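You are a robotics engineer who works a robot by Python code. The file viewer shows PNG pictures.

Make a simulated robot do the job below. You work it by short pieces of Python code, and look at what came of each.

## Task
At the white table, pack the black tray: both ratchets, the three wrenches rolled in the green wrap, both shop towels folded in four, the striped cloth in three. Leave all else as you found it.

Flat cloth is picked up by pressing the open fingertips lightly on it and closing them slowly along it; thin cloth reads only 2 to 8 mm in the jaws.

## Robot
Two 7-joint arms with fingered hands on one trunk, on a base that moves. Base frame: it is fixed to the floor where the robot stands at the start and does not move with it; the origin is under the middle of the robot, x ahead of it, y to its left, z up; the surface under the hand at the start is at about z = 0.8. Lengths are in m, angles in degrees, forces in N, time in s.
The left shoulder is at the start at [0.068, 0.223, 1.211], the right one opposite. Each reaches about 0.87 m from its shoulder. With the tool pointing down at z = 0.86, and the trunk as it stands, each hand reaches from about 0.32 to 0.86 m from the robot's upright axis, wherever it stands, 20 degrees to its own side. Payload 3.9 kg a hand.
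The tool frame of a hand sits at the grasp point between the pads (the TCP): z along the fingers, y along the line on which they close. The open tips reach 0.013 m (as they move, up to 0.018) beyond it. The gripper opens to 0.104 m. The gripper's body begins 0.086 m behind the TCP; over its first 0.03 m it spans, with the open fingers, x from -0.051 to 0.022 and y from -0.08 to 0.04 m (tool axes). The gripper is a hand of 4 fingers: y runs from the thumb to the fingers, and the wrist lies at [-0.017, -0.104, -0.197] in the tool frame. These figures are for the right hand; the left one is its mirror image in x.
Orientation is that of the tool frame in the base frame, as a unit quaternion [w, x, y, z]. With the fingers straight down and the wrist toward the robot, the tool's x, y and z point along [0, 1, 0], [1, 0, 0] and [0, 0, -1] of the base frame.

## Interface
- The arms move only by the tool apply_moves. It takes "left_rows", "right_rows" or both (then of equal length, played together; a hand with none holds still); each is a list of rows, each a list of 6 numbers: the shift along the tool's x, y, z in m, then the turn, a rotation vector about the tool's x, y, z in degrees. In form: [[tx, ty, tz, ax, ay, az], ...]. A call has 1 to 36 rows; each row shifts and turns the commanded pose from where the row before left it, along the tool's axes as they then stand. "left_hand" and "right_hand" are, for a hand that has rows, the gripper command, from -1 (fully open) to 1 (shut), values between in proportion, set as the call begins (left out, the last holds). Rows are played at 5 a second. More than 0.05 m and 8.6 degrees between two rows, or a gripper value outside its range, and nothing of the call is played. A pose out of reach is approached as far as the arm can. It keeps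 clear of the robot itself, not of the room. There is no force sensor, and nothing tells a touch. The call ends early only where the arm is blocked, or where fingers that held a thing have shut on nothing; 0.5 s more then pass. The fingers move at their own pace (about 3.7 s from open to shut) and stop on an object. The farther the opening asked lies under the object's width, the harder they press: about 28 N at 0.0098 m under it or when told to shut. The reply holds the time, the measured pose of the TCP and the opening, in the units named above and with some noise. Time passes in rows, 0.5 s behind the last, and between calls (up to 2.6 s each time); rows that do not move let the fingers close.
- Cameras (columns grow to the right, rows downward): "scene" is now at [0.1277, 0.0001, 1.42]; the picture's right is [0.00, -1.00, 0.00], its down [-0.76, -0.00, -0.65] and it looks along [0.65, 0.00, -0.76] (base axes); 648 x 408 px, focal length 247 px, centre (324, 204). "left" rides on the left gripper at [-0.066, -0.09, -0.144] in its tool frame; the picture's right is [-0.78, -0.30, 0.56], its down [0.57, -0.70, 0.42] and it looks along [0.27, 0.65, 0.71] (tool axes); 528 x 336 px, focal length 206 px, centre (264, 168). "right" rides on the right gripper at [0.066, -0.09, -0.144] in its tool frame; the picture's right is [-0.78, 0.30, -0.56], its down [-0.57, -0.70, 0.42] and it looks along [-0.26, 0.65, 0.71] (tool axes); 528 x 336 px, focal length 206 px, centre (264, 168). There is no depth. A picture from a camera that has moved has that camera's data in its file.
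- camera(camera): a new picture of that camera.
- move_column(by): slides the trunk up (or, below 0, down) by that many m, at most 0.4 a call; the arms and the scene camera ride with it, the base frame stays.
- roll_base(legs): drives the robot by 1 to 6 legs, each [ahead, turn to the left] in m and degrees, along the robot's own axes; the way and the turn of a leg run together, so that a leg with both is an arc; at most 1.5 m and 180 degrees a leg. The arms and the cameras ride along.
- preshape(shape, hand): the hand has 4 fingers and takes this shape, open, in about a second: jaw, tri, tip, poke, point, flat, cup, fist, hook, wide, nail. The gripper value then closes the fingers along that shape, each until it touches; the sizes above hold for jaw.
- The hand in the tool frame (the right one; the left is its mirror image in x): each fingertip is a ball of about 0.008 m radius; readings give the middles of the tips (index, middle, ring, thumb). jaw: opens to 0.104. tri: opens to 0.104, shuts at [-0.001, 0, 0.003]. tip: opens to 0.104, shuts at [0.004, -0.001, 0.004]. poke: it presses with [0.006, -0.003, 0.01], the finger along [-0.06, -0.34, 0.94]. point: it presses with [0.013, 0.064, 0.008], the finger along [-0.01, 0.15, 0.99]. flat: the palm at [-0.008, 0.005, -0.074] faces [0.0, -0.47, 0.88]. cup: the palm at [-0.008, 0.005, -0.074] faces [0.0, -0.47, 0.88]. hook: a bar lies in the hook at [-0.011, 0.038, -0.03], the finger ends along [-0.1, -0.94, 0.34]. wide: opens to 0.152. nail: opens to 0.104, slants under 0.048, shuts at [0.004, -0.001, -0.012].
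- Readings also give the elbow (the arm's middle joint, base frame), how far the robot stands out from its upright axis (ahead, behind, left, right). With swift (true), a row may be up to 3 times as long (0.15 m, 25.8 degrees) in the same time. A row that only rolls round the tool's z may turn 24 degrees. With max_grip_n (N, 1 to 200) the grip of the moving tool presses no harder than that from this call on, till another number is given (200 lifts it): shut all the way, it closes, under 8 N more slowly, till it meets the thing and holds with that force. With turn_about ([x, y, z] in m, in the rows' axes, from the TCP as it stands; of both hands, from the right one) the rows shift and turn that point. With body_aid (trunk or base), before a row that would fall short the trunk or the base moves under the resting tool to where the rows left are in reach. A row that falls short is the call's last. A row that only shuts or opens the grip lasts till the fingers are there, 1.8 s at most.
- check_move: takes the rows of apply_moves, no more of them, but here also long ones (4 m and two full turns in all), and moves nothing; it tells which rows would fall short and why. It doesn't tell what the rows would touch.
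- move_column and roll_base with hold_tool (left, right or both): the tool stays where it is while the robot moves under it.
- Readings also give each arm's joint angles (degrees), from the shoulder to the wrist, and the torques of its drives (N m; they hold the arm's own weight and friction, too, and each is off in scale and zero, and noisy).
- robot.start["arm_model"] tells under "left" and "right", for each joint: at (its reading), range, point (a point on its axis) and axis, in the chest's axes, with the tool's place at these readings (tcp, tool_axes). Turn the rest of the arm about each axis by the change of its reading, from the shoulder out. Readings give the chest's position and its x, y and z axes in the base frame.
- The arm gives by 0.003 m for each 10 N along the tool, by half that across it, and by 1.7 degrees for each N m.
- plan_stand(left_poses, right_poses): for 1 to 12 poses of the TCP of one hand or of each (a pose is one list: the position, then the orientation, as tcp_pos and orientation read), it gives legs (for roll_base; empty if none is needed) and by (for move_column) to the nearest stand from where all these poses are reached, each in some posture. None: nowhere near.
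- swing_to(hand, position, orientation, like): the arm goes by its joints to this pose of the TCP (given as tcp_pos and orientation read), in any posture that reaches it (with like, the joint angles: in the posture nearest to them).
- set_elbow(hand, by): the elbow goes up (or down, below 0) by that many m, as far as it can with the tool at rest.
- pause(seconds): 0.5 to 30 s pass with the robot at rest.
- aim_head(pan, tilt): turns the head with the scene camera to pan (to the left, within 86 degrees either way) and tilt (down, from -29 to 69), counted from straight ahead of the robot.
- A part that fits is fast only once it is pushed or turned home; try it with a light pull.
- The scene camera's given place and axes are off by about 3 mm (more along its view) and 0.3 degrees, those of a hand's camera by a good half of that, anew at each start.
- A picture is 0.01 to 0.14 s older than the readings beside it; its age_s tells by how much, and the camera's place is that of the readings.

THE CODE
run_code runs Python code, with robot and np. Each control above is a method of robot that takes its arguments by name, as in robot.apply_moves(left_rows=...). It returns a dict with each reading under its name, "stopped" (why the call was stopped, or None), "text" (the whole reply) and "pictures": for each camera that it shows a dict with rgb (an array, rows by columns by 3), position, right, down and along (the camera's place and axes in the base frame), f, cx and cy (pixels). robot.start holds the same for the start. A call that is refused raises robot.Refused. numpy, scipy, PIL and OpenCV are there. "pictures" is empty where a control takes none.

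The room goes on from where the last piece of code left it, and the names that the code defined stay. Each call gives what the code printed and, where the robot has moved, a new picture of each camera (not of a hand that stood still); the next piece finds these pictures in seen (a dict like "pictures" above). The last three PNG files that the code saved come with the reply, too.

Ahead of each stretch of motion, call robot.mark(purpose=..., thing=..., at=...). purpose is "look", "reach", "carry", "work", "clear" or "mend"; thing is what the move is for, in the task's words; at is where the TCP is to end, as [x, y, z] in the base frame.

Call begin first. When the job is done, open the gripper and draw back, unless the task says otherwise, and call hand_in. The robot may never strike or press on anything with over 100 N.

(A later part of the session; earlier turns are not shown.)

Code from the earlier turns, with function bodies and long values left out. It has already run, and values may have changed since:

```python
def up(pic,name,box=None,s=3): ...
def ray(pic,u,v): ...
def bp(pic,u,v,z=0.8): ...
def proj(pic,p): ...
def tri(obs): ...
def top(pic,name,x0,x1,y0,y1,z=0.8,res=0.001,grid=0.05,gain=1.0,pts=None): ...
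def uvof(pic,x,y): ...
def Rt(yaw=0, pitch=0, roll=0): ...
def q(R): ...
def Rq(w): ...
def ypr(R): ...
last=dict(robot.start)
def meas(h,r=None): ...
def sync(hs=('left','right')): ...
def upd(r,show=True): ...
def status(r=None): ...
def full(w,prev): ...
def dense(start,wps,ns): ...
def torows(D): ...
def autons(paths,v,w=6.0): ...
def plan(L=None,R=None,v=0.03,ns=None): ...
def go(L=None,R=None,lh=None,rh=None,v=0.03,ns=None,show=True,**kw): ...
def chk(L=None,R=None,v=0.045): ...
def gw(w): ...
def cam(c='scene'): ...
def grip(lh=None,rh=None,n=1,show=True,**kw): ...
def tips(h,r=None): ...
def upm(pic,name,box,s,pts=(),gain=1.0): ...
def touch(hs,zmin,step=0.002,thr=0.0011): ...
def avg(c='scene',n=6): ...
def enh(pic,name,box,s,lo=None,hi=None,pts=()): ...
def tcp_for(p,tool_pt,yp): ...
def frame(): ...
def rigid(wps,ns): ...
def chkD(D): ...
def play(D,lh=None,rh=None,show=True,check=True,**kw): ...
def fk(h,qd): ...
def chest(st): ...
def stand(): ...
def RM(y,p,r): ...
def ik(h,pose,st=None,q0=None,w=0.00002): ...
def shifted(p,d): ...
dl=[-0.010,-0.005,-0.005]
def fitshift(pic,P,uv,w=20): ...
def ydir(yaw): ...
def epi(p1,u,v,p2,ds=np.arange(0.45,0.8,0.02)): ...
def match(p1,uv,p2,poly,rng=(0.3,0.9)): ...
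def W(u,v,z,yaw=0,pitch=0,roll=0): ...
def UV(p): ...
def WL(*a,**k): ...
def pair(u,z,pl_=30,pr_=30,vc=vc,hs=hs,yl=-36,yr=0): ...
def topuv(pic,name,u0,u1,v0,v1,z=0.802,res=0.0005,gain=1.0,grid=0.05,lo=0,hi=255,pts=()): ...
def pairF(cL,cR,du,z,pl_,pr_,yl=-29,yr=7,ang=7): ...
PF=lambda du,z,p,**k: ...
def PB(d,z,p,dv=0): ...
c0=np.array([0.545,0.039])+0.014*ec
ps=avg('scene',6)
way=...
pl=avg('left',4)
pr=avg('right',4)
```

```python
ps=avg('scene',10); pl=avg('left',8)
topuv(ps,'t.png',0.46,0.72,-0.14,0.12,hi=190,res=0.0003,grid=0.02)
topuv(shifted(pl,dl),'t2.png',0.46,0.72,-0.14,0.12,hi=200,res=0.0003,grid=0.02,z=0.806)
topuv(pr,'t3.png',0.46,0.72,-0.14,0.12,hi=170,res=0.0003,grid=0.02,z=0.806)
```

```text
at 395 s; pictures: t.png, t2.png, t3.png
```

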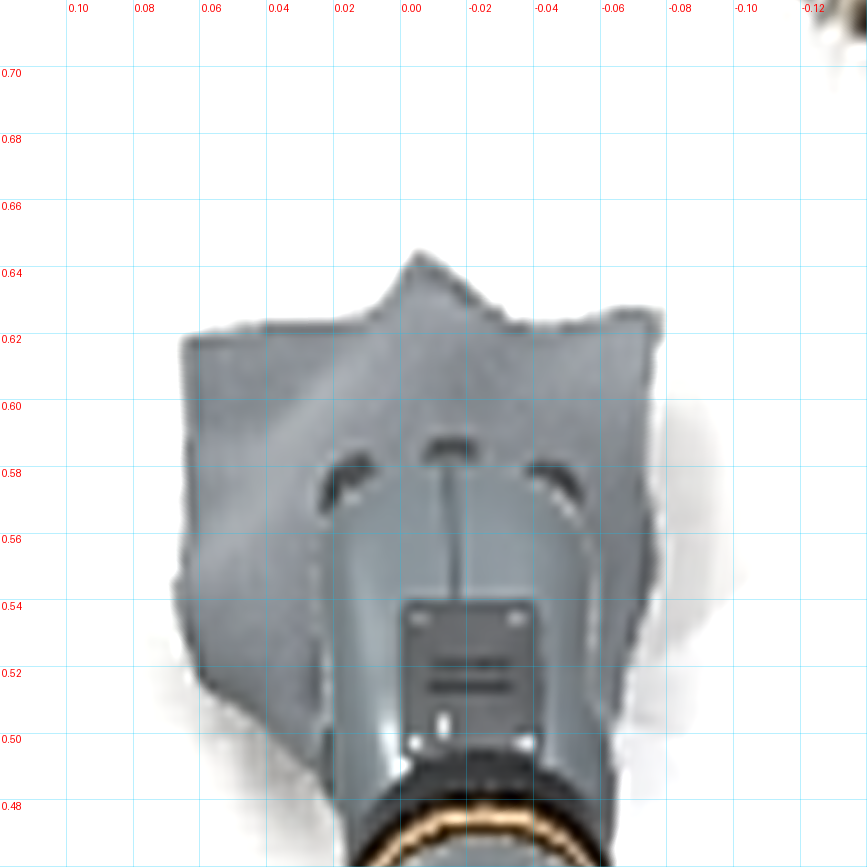

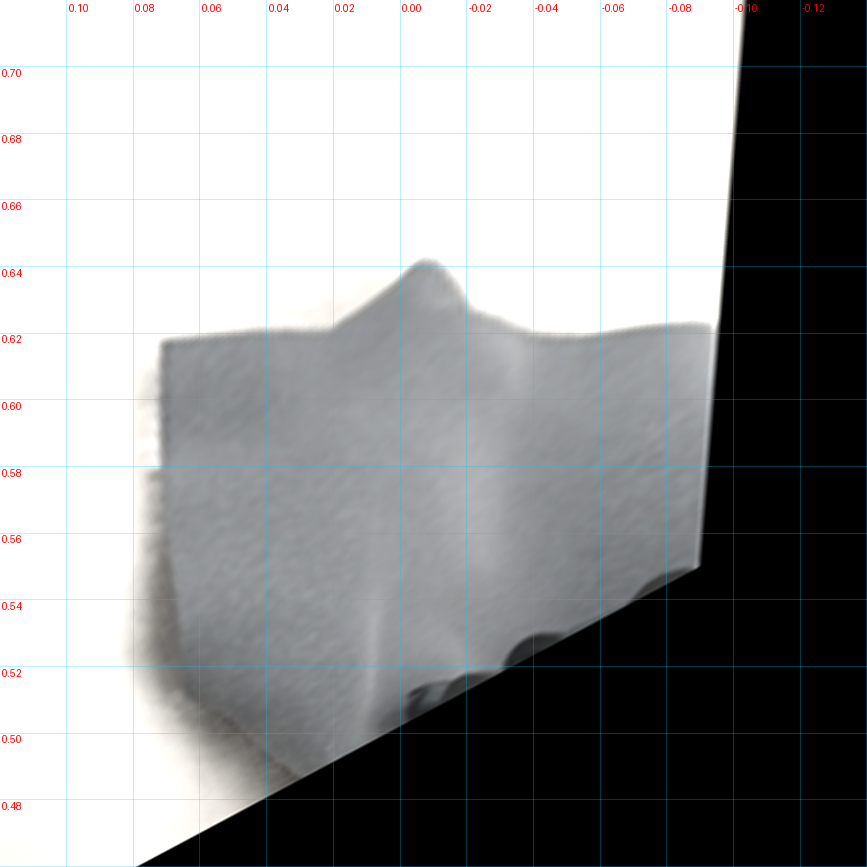

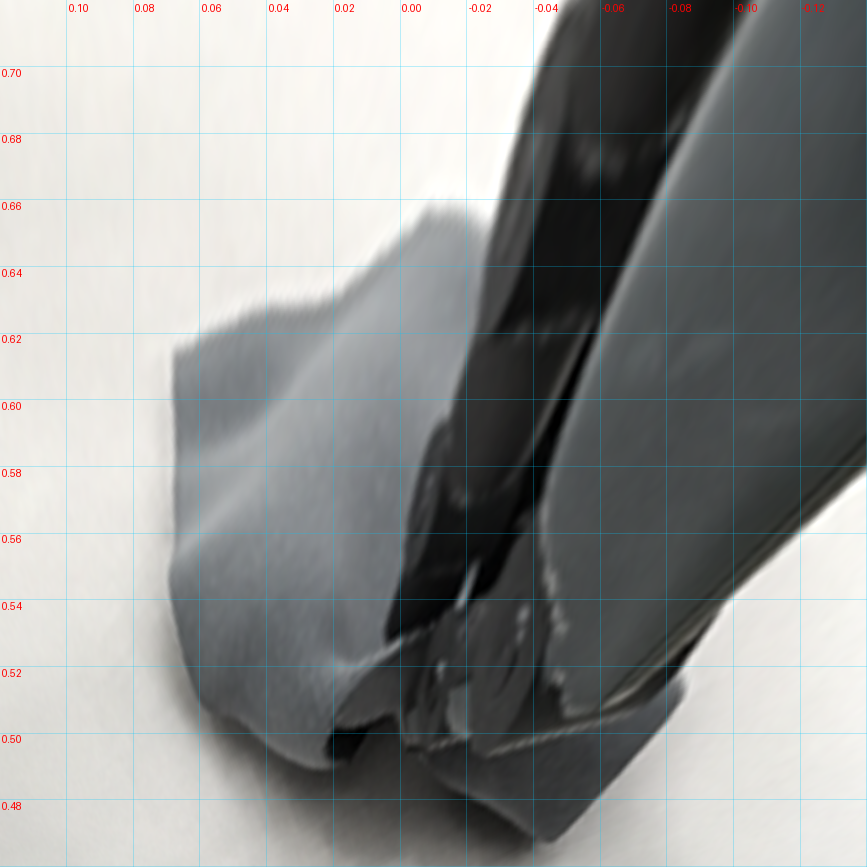

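```python
Lw=[WL(0.56,0.25,0.95,-8,0,-25),WL(0.575,0.19,0.95,0,0,-55),WL(0.585,0.15,0.945,0,0,-75)]
Rw=[W(0.55,-0.005,0.90,0,15,0),W(0.58,-0.015,1.0,0,10,0),W(0.58,-0.02,1.09,0,10,0)]
print(chk(L=Lw,R=Rw))
robot.mark(purpose='mend',thing='grey shop towel',at=Lw[-1][:3])
go(L=Lw,R=Rw,lh=gw(0.028),ns=[4,4,4])
robot.pause(seconds=0.5)
PL8=pl=avg('left',6); PS8=ps=avg('scene',8)
enh(pl,'l1.png',(230,100,480,336),4,lo=10,hi=200)
enh(ps,'s1.png',(270,120,390,240),8,lo=10,hi=190)
```

```text
every row is in reach
left fingertips at the last pose, as now bent (base frame): [[0.662, 0.274, 0.959], [0.66, 0.279, 0.939], [0.609, 0.328, 0.936], [0.606, 0.261, 0.95]]
right fingertips at the last pose, as now bent (base frame): [[0.667, 0.111, 1.087], [0.673, 0.093, 1.087], [0.661, 0.07, 1.154], [0.656, 0.099, 1.085]]
None
left pos [0.6333 0.2728 0.9506] ypr [ 16.4   0.2 -74.9] err mm [-1.  -0.2  0.6] w 0.0263 tri q [8, 14, 8, 102, 77, -64, 23]
right pos [0.6669 0.103  1.0904] ypr [16.6 10.2  0.2] err mm [-1.9 -0.6  0.4] w 0.0 tri q [71, 50, -63, 122, 39, -89, 83]
t 398.1 base [0.1073, -0.0422, 16.5] chest z 1.2098
at 399 s; pictures: scene, right, left, l1.png, s1.png
```

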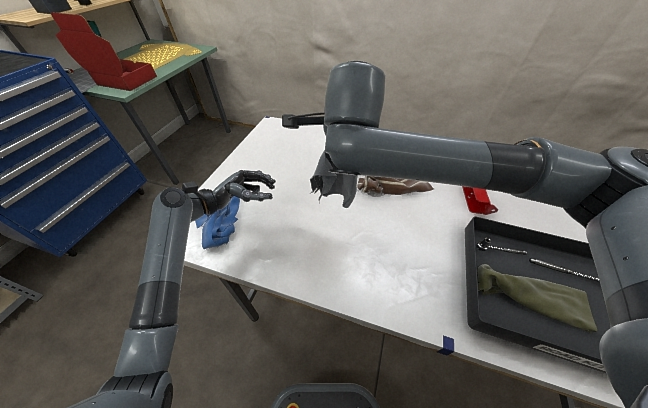

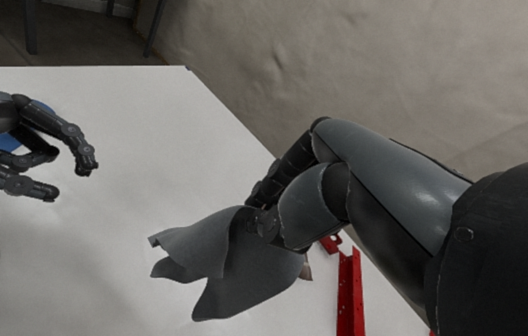

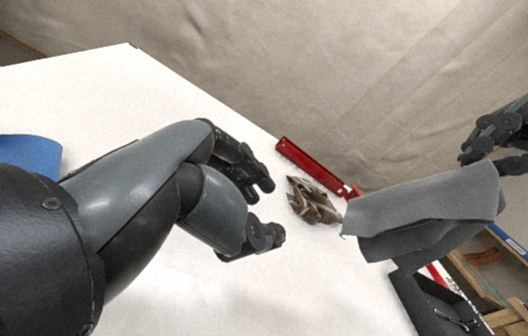

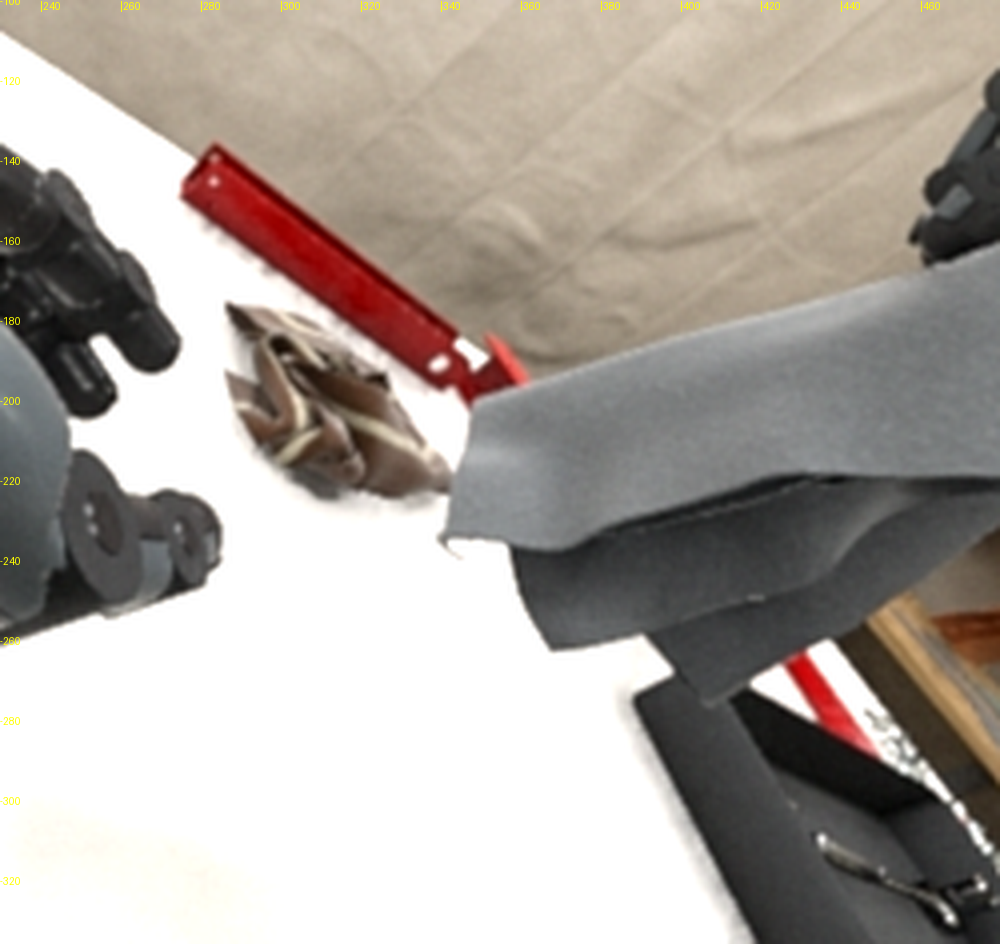

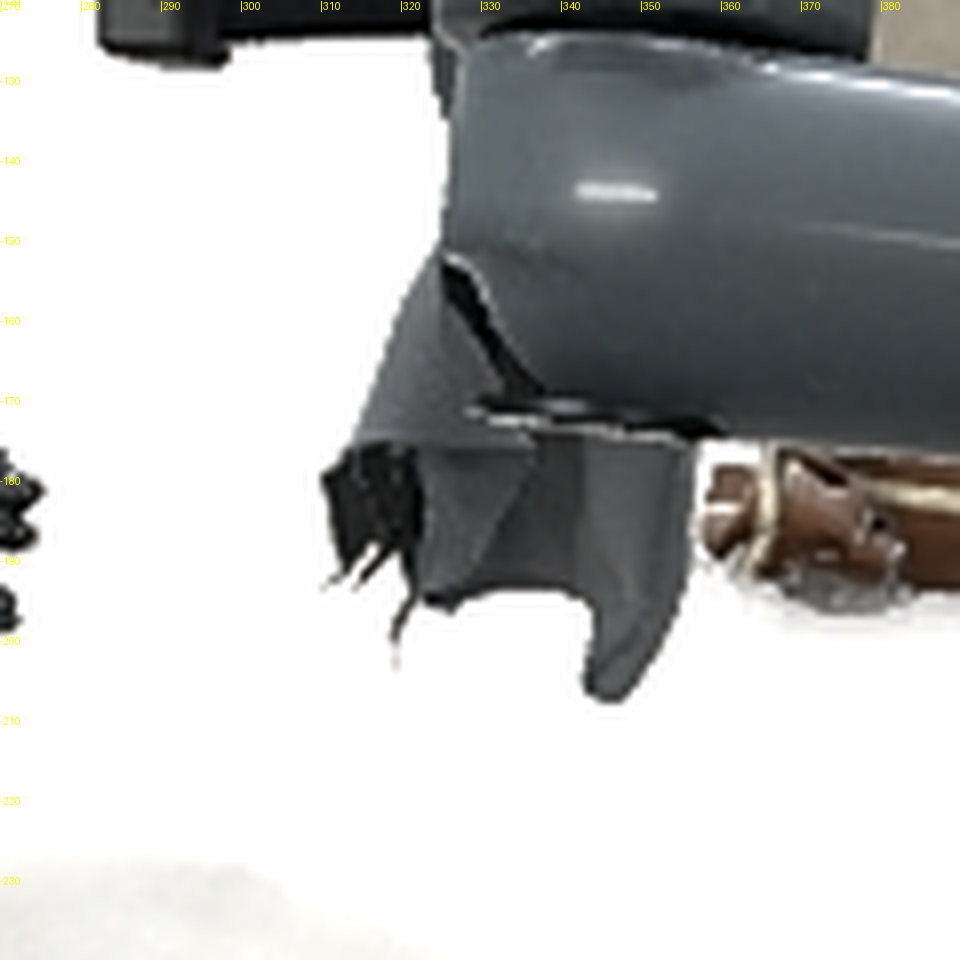

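```python
PR8=pr=avg('right',8)
enh(pr,'r1.png',(135,200,255,330),8,lo=10,hi=130)
enh(PL8,'l1.png',(330,185,440,285),9,lo=20,hi=170)
T=tips('left'); enh(PS8,'s1.png',(240,160,350,220),10,lo=10,hi=190,pts=list(T))
```

```text
at 399 s; pictures: r1.png, l1.png, s1.png
```

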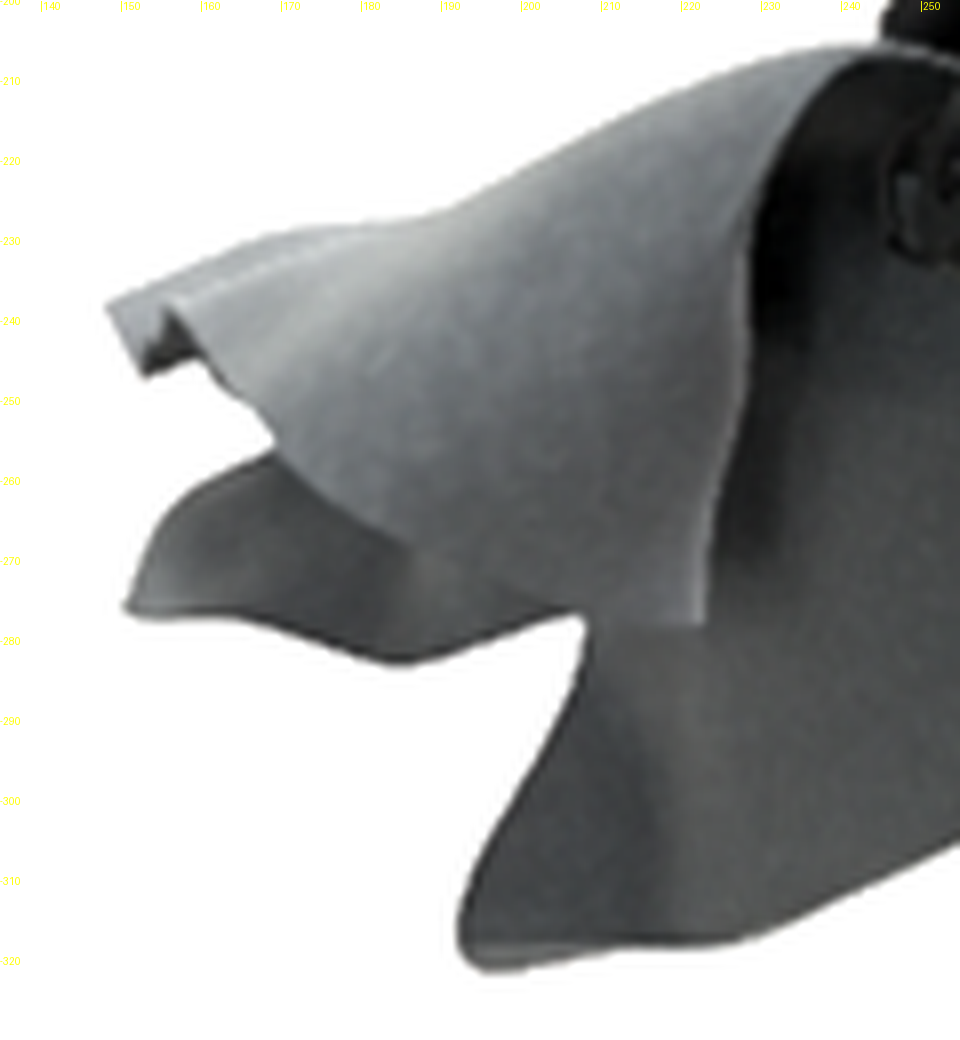

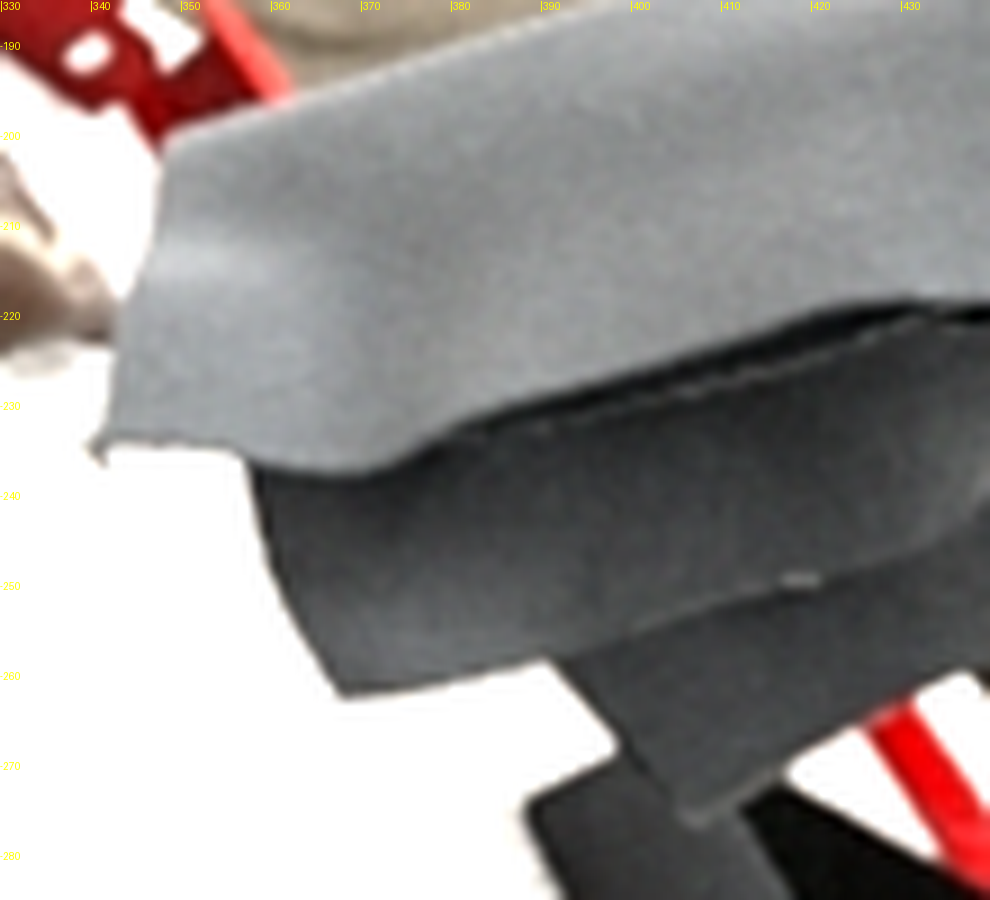

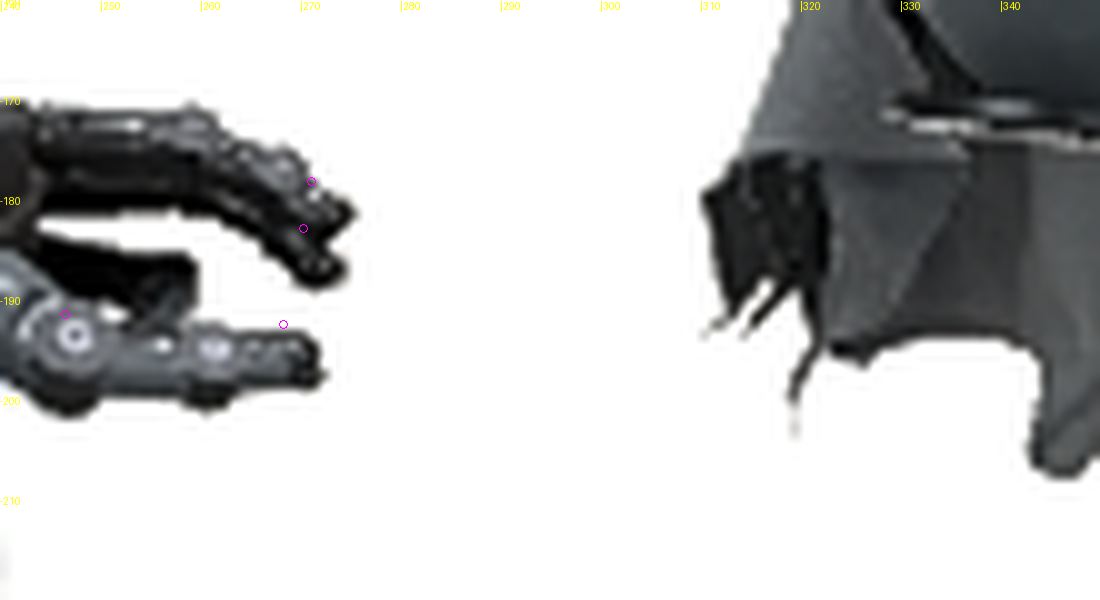

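```python
d,res=fitshift(PS8,[T[0],T[1],T[3]],[(272.5,181.5),(271.5,186.5),(269.5,196)],w=50); print(d,res)
S8=shifted(PS8,d)
enh(PR8,'r1.png',(0,90,120,220),7,lo=5,hi=160,pts=list(T))
for nm,a,b,c in [('outer far',(310,193.5),(341,234),(148,238)),('inner far',(314,193.5),(341.5,236),(153,247)),('near',(319.5,203.5),(368,262),(150.5,276)),('lobe',(346,207),(407,276.5),(194,320)),('ridge end',(336.5,176),(497,219),(223,278))]:
    P,res=tri([(S8,*a),(PL8,*b)]); P2,res2=tri([(PS8,*a),(PR8,*c)])
    print(nm,UV(P),np.round(res,1).tolist(),'| right',UV(P2),np.round(res2,1).tolist())
print(UV(last['left_tcp_pos']),UV(last['right_tcp_pos']))
```

```text
[0.0053 0.0048 0.0068] [-0.1  0.1  0.  -0.2  0.1  0.   0.3  0.2  0.3]
outer far [0.5784 0.0432 0.9503] [[0.0, 0.2], [0.1, -0.4]] | right [0.5759 0.0402 0.94  ] [[0.1, -0.0], [-0.1, -0.0]]
inner far [0.5805 0.0329 0.9461] [[-0.0, 0.7], [0.3, -1.6]] | right [0.5656 0.0295 0.9509] [[-0.2, 0.0], [0.4, 0.1]]
near [0.5454 0.0176 0.9493] [[0.0, -0.1], [0.0, 0.1]] | right [0.5424 0.0143 0.9384] [[0.1, -0.0], [-0.3, -0.0]]
lobe [ 0.5243 -0.0479  0.9577] [[-0.1, 0.8], [0.1, -1.7]] | right [ 0.5206 -0.0503  0.9494] [[-0.5, 0.3], [1.4, -0.1]]
ridge end [ 0.5288 -0.0205  1.0636] [[-0.1, -1.3], [-0.3, 3.0]] | right [ 0.5332 -0.0254  1.0435] [[0.3, -0.2], [-0.9, 0.2]]
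[0.594  0.1524 0.9506] [ 0.578  -0.02    1.0904]
at 399 s; pictures: r1.png
```

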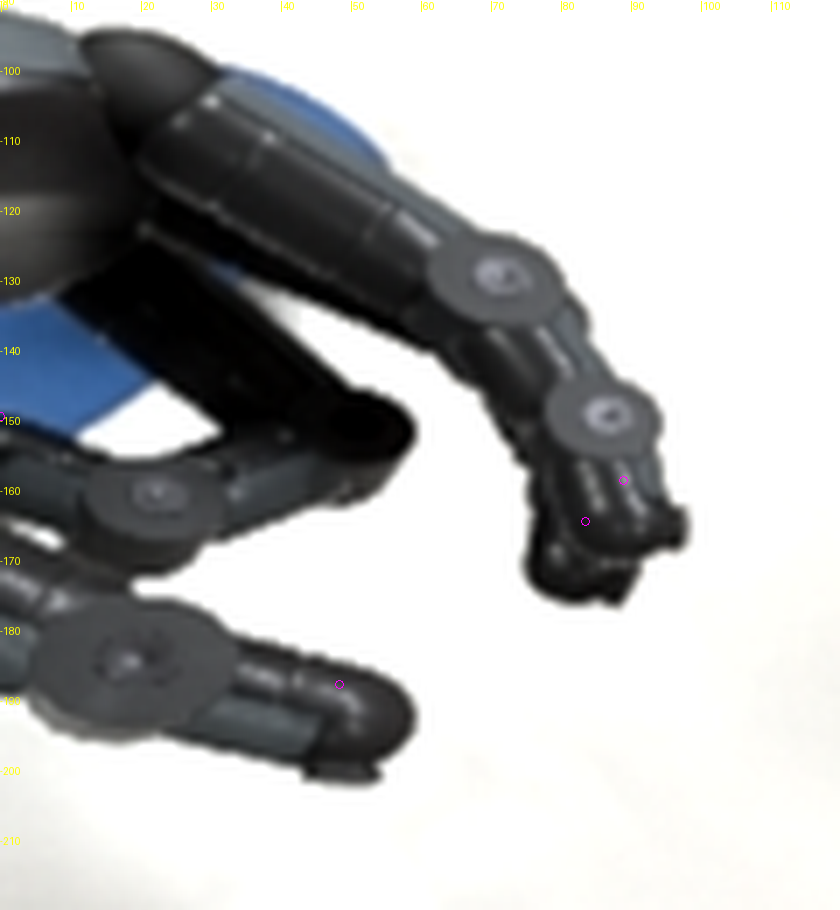

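```python
Lp=W(0.545,0.085,0.968,52,0,-75)
print(chk(L=[Lp,W(0.595,0.035,0.968,52,0,-75)]))
robot.mark(purpose='mend',thing='grey shop towel',at=Lp[:3])
go(L=[Lp],ns=[7])
PL9=pl=avg('left',8); T=tips('left')
enh(pl,'l1.png',(240,110,440,290),6,lo=10,hi=170,pts=[W(0.578,0.043,0.95)[:3],W(0.575,0.033,0.95)[:3],W(0.545,0.018,0.949)[:3]])
```

```text
every row is in reach
left fingertips at the last pose, as now bent (base frame): [[0.681, 0.178, 0.977], [0.676, 0.18, 0.957], [0.608, 0.176, 0.954], [0.661, 0.138, 0.968]]
None
left pos [0.6047 0.1945 0.9686] ypr [ 68.5  -0.2 -75.2] err mm [-0.7  0.2  0.6] w 0.0263 tri q [35, 60, -61, 132, 159, 74, -10]
right pos [0.6667 0.1031 1.0902] ypr [16.7 10.2 -0. ] err mm [-2.1 -0.5  0.2] w 0.0 tri q [71, 50, -63, 122, 39, -90, 83]
t 403.2 base [0.1073, -0.0422, 16.5] chest z 1.2095
at 403 s; pictures: scene, left, l1.png
```

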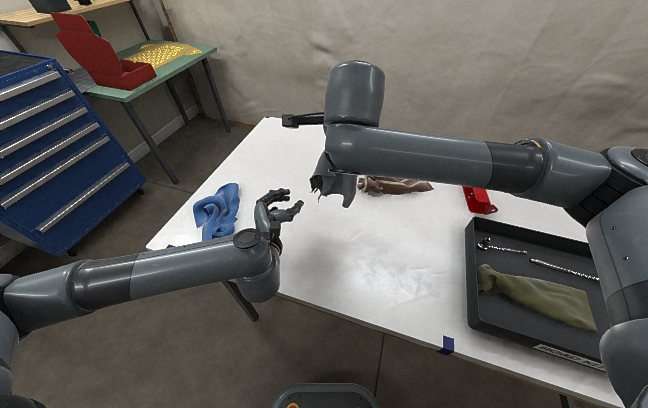

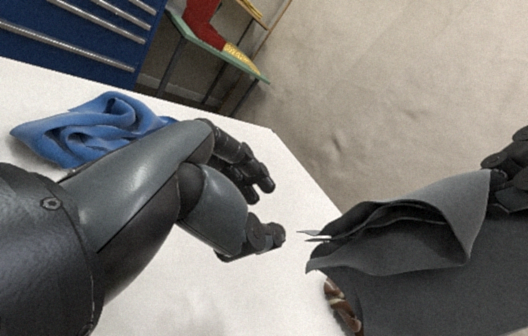

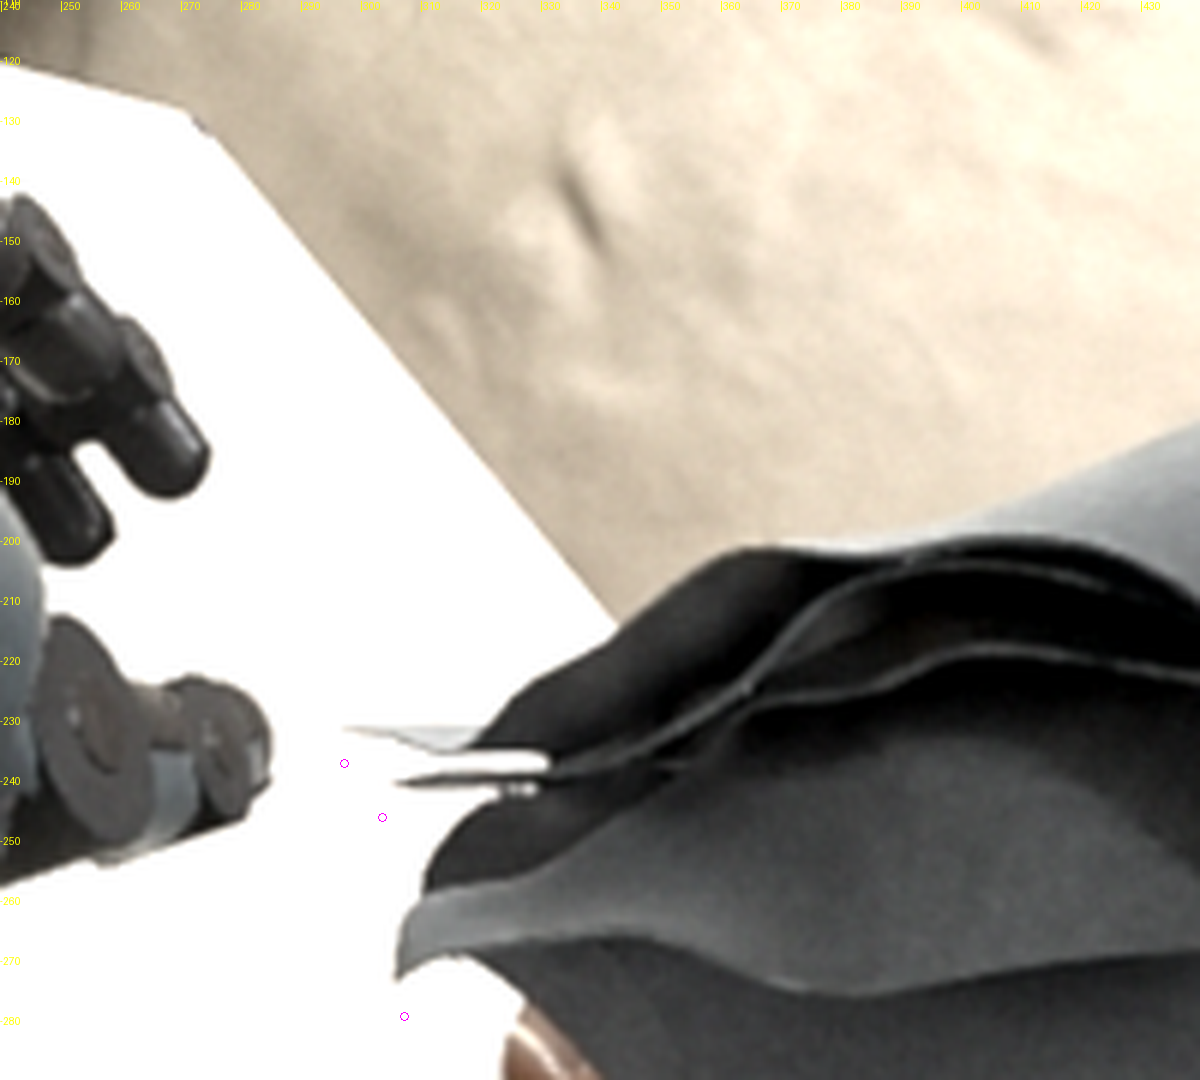

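```python
PS9=avg('scene',8)
enh(PS9,'s1.png',(260,170,340,225),14,lo=10,hi=190,pts=list(T))
print([proj(PS9,t).round(1) for t in T])
```

```text
[array([285.9, 187.5]), array([285.2, 193.7]), array([276.4, 214.9]), array([298.9, 198.5])]
at 403 s; pictures: s1.png
```

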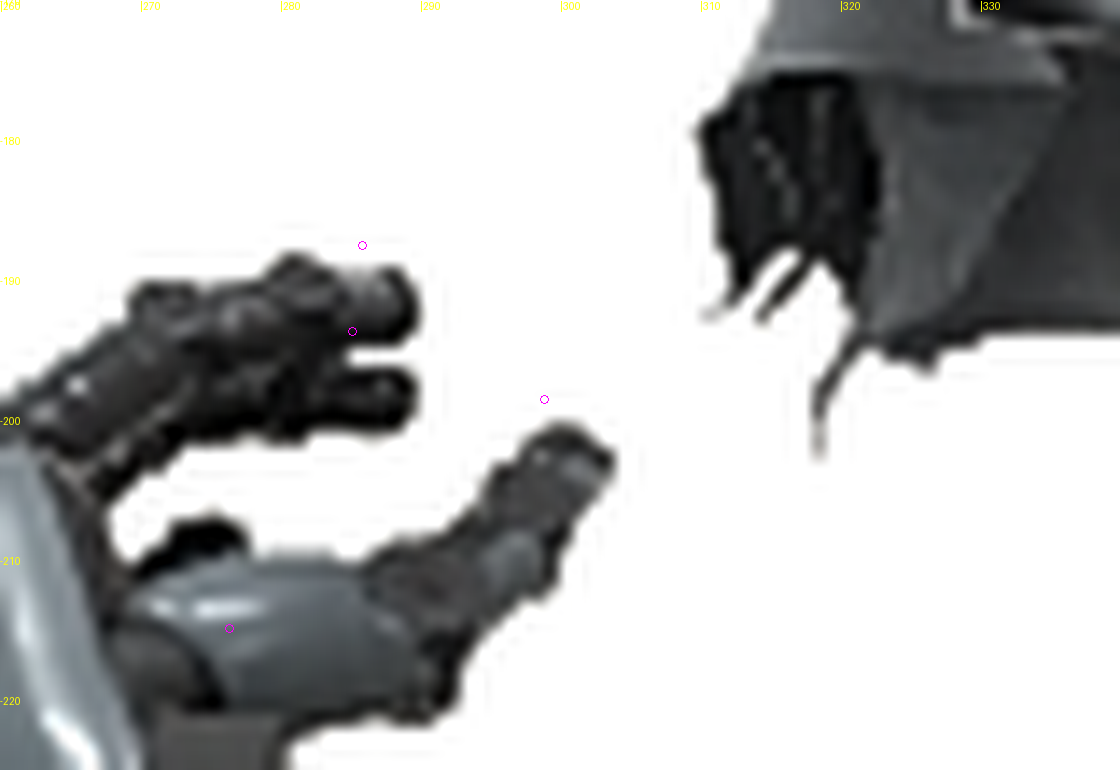

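```python
d,res=fitshift(PS9,[T[0],T[1],T[3]],[(287,191.5),(286.7,198.3),(300.3,202.8)],w=50); print(d,res)
S9=shifted(PS9,d)
for nm,a,b in [('outer far',(310,192.7),(296.5,231)),('inner far',(314,193),(305.5,240.5)),('near',(318.5,203),(306,273)),('near inner',(321.5,194),(311,260)),('gap top',(317.3,188),(331,238))]:
    P,res=tri([(S9,*a),(PL9,*b)]); P3,_=tri([(PS9,*a),(shifted(PL9,-d),*b)]); print(nm,UV(P),np.round(res,1).tolist())
print('LL outer',UV(tri([(PL8,341,234),(PL9,296.5,231)])[0]),'near',UV(tri([(PL8,368,262),(PL9,306,273)])[0]))
print([UV(t) for t in T])
```

```text
[0.007  0.0056 0.0068] [ 0.2  0.3 -0.2 -0.5 -0.   0.1  0.3  0.3  0.3]
outer far [0.5883 0.0449 0.9468] [[-0.4, -0.4], [0.1, 1.4]]
inner far [0.5832 0.0334 0.9504] [[-0.2, -0.2], [0.0, 0.8]]
near [0.5498 0.0207 0.9484] [[-0.1, -0.2], [-0.1, 0.6]]
near inner [0.5913 0.0126 0.9354] [[0.3, 0.4], [0.2, -1.2]]
gap top [0.5749 0.024  0.9779] [[-0.2, -0.2], [0.1, 1.0]]
LL outer [0.5767 0.0488 0.9536] near [0.5448 0.0233 0.9521]
[array([0.5624, 0.0987, 0.9761]), array([0.5586, 0.1022, 0.9576]), array([0.4928, 0.1168, 0.9534]), array([0.5328, 0.0646, 0.9677])]
at 403 s; pictures: none, as the robot has not moved
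```

```python
Lw=[W(0.56,0.06,0.962,52,0,-75),W(0.574,0.042,0.961,52,0,-75),W(0.607,0.041,0.961,52,0,-75)]
robot.mark(purpose='mend',thing='grey shop towel',at=Lw[-1][:3])
go(L=Lw[:2],ns=[2,2],show=False)
pl=avg('left',3); enh(pl,'l0.png',(220,130,400,290),6,lo=10,hi=170)
ps=avg('scene',4); enh(ps,'s0.png',(280,165,345,220),14,lo=10,hi=190)
status()
```

```text
left pos [0.6451 0.1606 0.9616] ypr [ 68.4  -0.3 -75.2] err mm [-0.3 -0.7  0.6] w 0.0263 tri q [38, 49, -62, 123, 158, 75, -13]
right pos [0.6669 0.1032 1.0902] ypr [16.7 10.2 -0. ] err mm [-1.9 -0.4  0.2] w 0.0 tri q [71, 50, -63, 122, 39, -90, 83]
t 404.4 base [0.1073, -0.0422, 16.5] chest z 1.2094
at 406 s; pictures: scene, left, l0.png, s0.png
```

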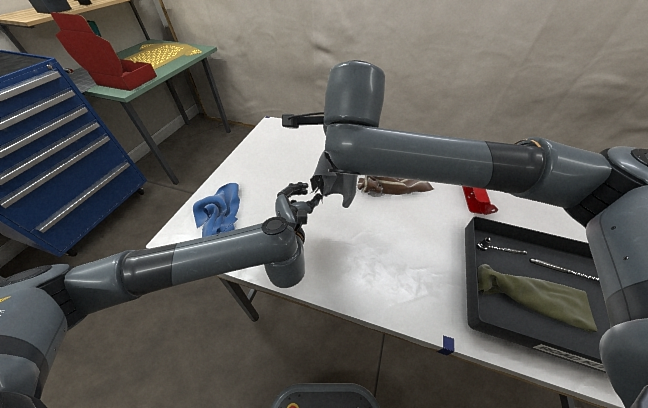

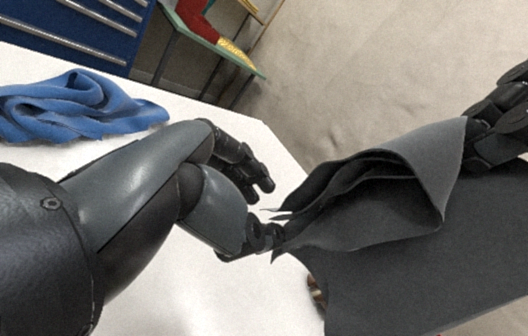

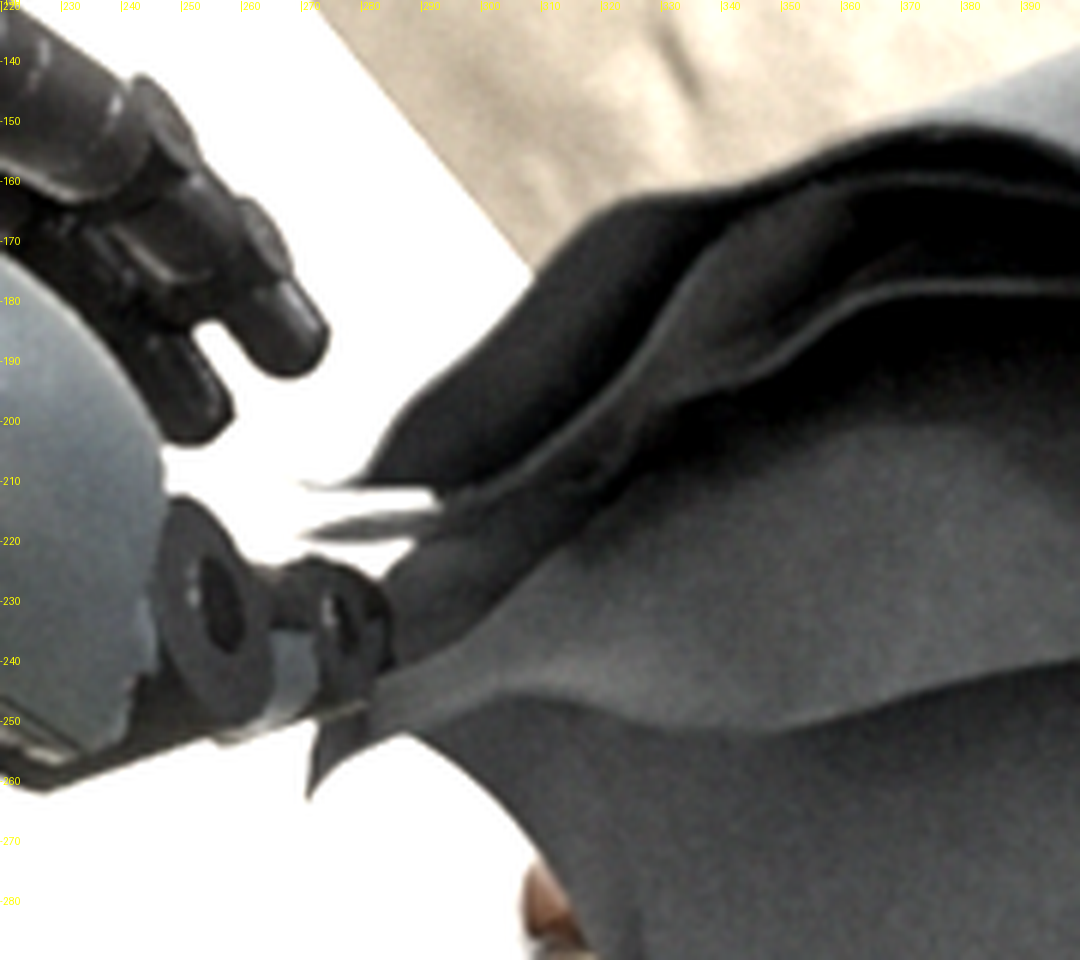

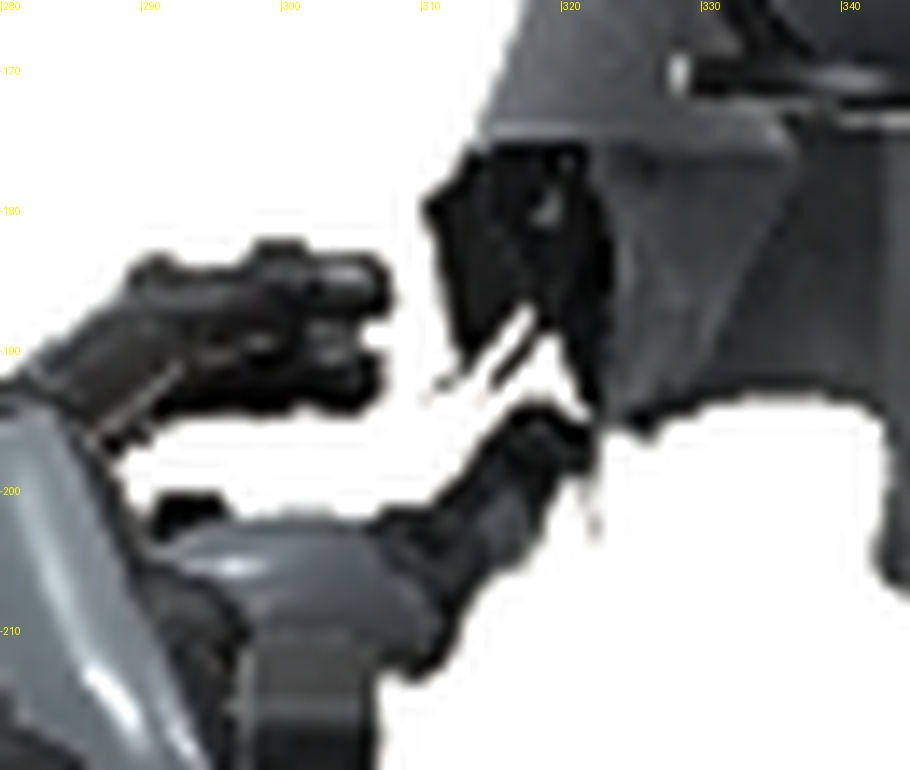

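```python
go(L=[W(0.606,0.0405,0.962,52,0,-75)],ns=[3],show=False)
pl=avg('left',3); enh(pl,'l0.png',(220,130,400,290),6,lo=10,hi=170)
grip(lh=1,n=1,max_grip_n=28)
print(last['left_fingertips'])
pl=avg('left',3); enh(pl,'l1.png',(220,130,400,290),6,lo=10,hi=170)
ps=avg('scene',4); enh(ps,'s0.png',(280,165,345,220),14,lo=10,hi=190)
```

```text
left pos [0.6757 0.1692 0.9635] ypr [ 68.4  -0.2 -75.3] err mm [-0.8  0.3  1.5] w 0.0 tri q [41, 48, -61, 118, 161, 72, -13]
right pos [0.6667 0.1033 1.0902] ypr [16.7 10.2 -0. ] err mm [-2.1 -0.3  0.2] w 0.0 tri q [71, 50, -63, 122, 39, -90, 83]
t 409.8 base [0.1073, -0.0422, 16.5] chest z 1.2099
[[-0.0075, 0.0053, 0.0051], [0.0112, -0.0028, 0.0028], [0.0298, -0.007, -0.0597], [0.0007, -0.0057, 0.0031]]
at 411 s; pictures: scene, left, l0.png, l1.png, s0.png
```

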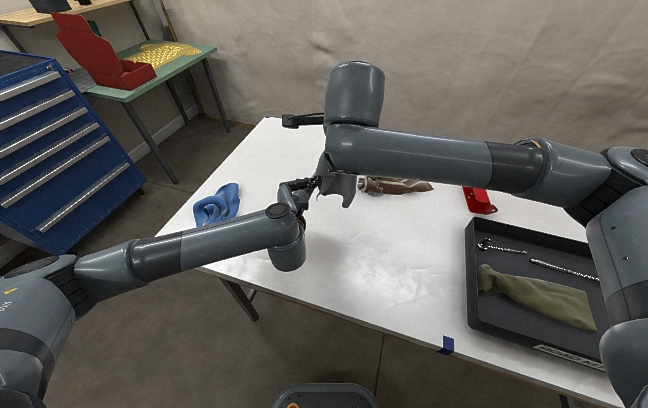

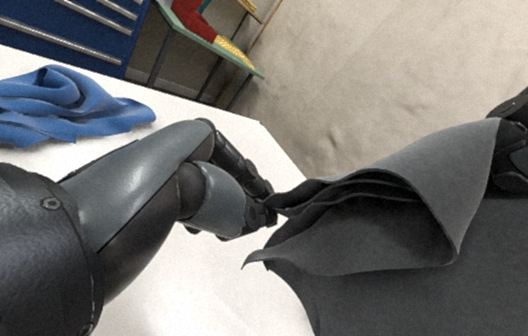

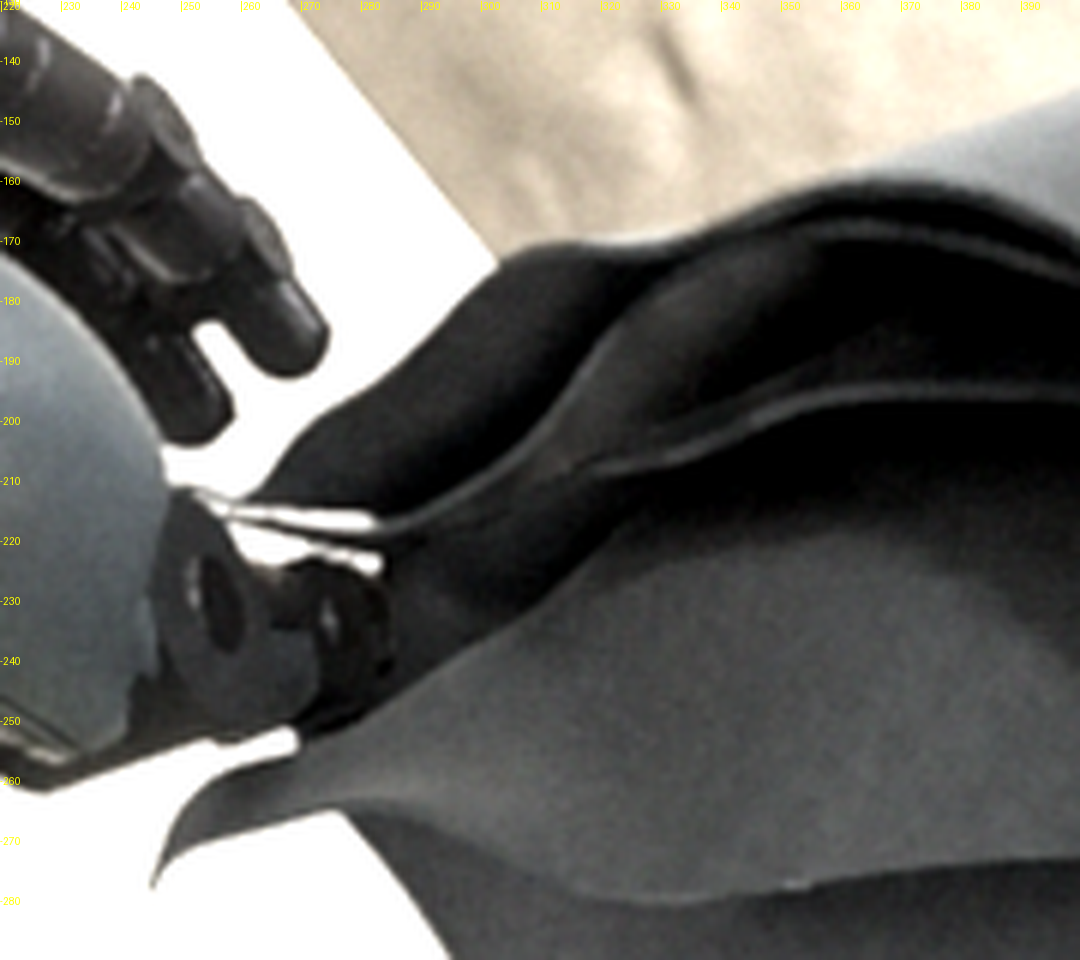

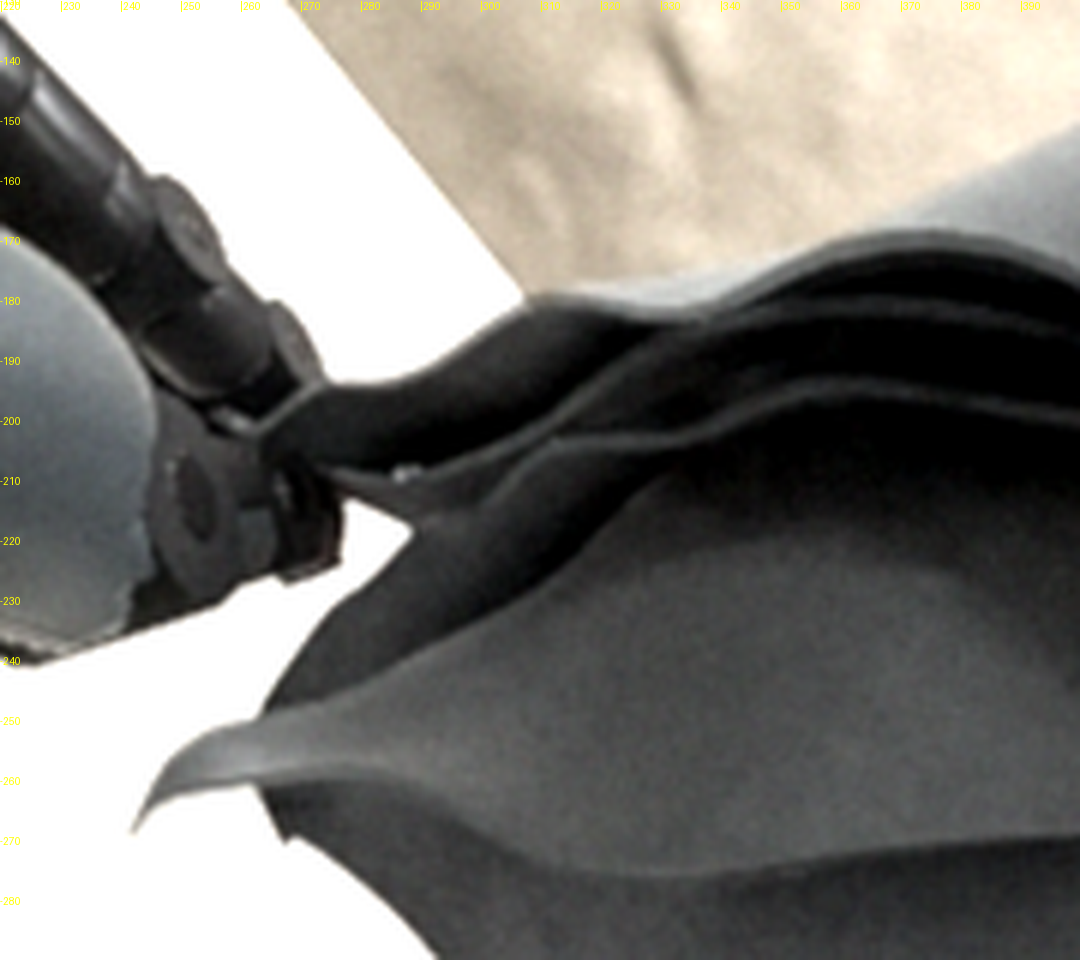

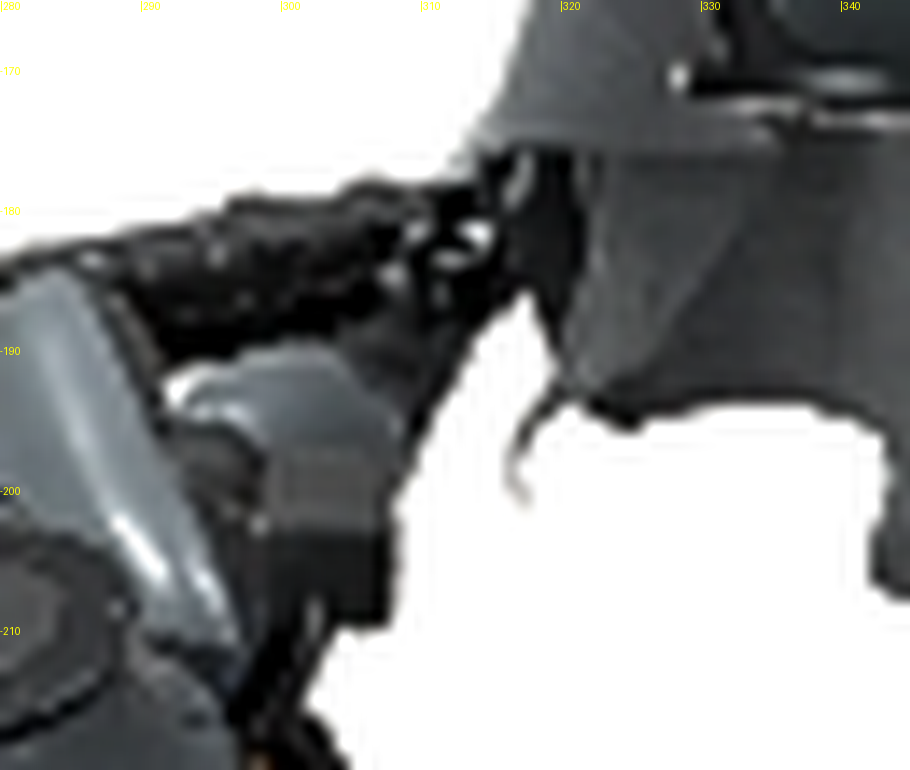

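```python
Lw=[W(0.605,0.085,0.99,38,0,-65),W(0.60,0.105,1.06,22,5,-50)]
Rw=[W(0.58,-0.02,1.075,0,10,0),W(0.58,-0.02,1.06,0,10,5)]
Lw2=[W(0.60,0.10,1.12,10,15,-35),W(0.60,0.08,1.21,0,30,-15)]
Rw2=[W(0.58,-0.08,1.07,0,10,15),W(0.57,-0.16,1.0,-5,5,45)]
print(chk(L=Lw+Lw2,R=Rw+Rw2))
robot.mark(purpose='mend',thing='grey shop towel',at=Lw2[-1][:3])
go(L=Lw,R=Rw,ns=[4,4])
pl=avg('left',2); enh(pl,'l0.png',(200,80,528,336),3,lo=10,hi=170)
grip(rh=gw(0.045),n=1,show=False)
go(L=Lw2,R=Rw2,ns=[4,5])
robot.pause(seconds=0.5)
print(last['left_fingertips'])
ps=avg('scene',6); enh(ps,'s0.png',(230,60,400,250),6,lo=10,hi=190)
pr=avg('right',6); enh(pr,'r1.png',(0,60,330,336),3,lo=5,hi=150)
```

```text
left hand would fall short: row 2, 3, 4, 5, 6, 7, 8, 9, 10, 11, 12, 13, 14 (row 2: joint 5 at its end (1 is at the shoulder); short by 0.018 m and 6.0 degrees; another posture of the arm reaches the last pose; with body_aid the robot looks for a place from which the rows are in reach)
left fingertips at the last pose, as now bent (base frame): [[0.666, 0.199, 1.211], [0.656, 0.215, 1.206], [0.615, 0.24, 1.257], [0.655, 0.204, 1.205]]
right fingertips at the last pose, as now bent (base frame): [[0.697, -0.026, 1.003], [0.701, -0.038, 0.99], [0.705, -0.101, 1.025], [0.686, -0.035, 0.997]]
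None
Traceback (most recent call last):
  File "code137", line 7, in <module>
    go(L=Lw,R=Rw,ns=[4,4])
    ~~^^^^^^^^^^^^^^^^^^^^
  File "code4", line 83, in go
    return play(plan(L,R,v,ns),lh,rh,show,**kw)
  File "code73", line 12, in play
    raise RuntimeError('\n'.join(x for x in t.split('\n') if 'fingertips' not in x))
RuntimeError: left hand would fall short: row 2, 3, 4, 5, 6, 7, 8 (row 2: joint 5 at its end (1 is at the shoulder); short by 0.006 m and 2.0 degrees; another posture of the arm reaches the last pose; with body_aid the robot looks for a place from which the rows are in reach)
at 411 s; pictures: scene
```

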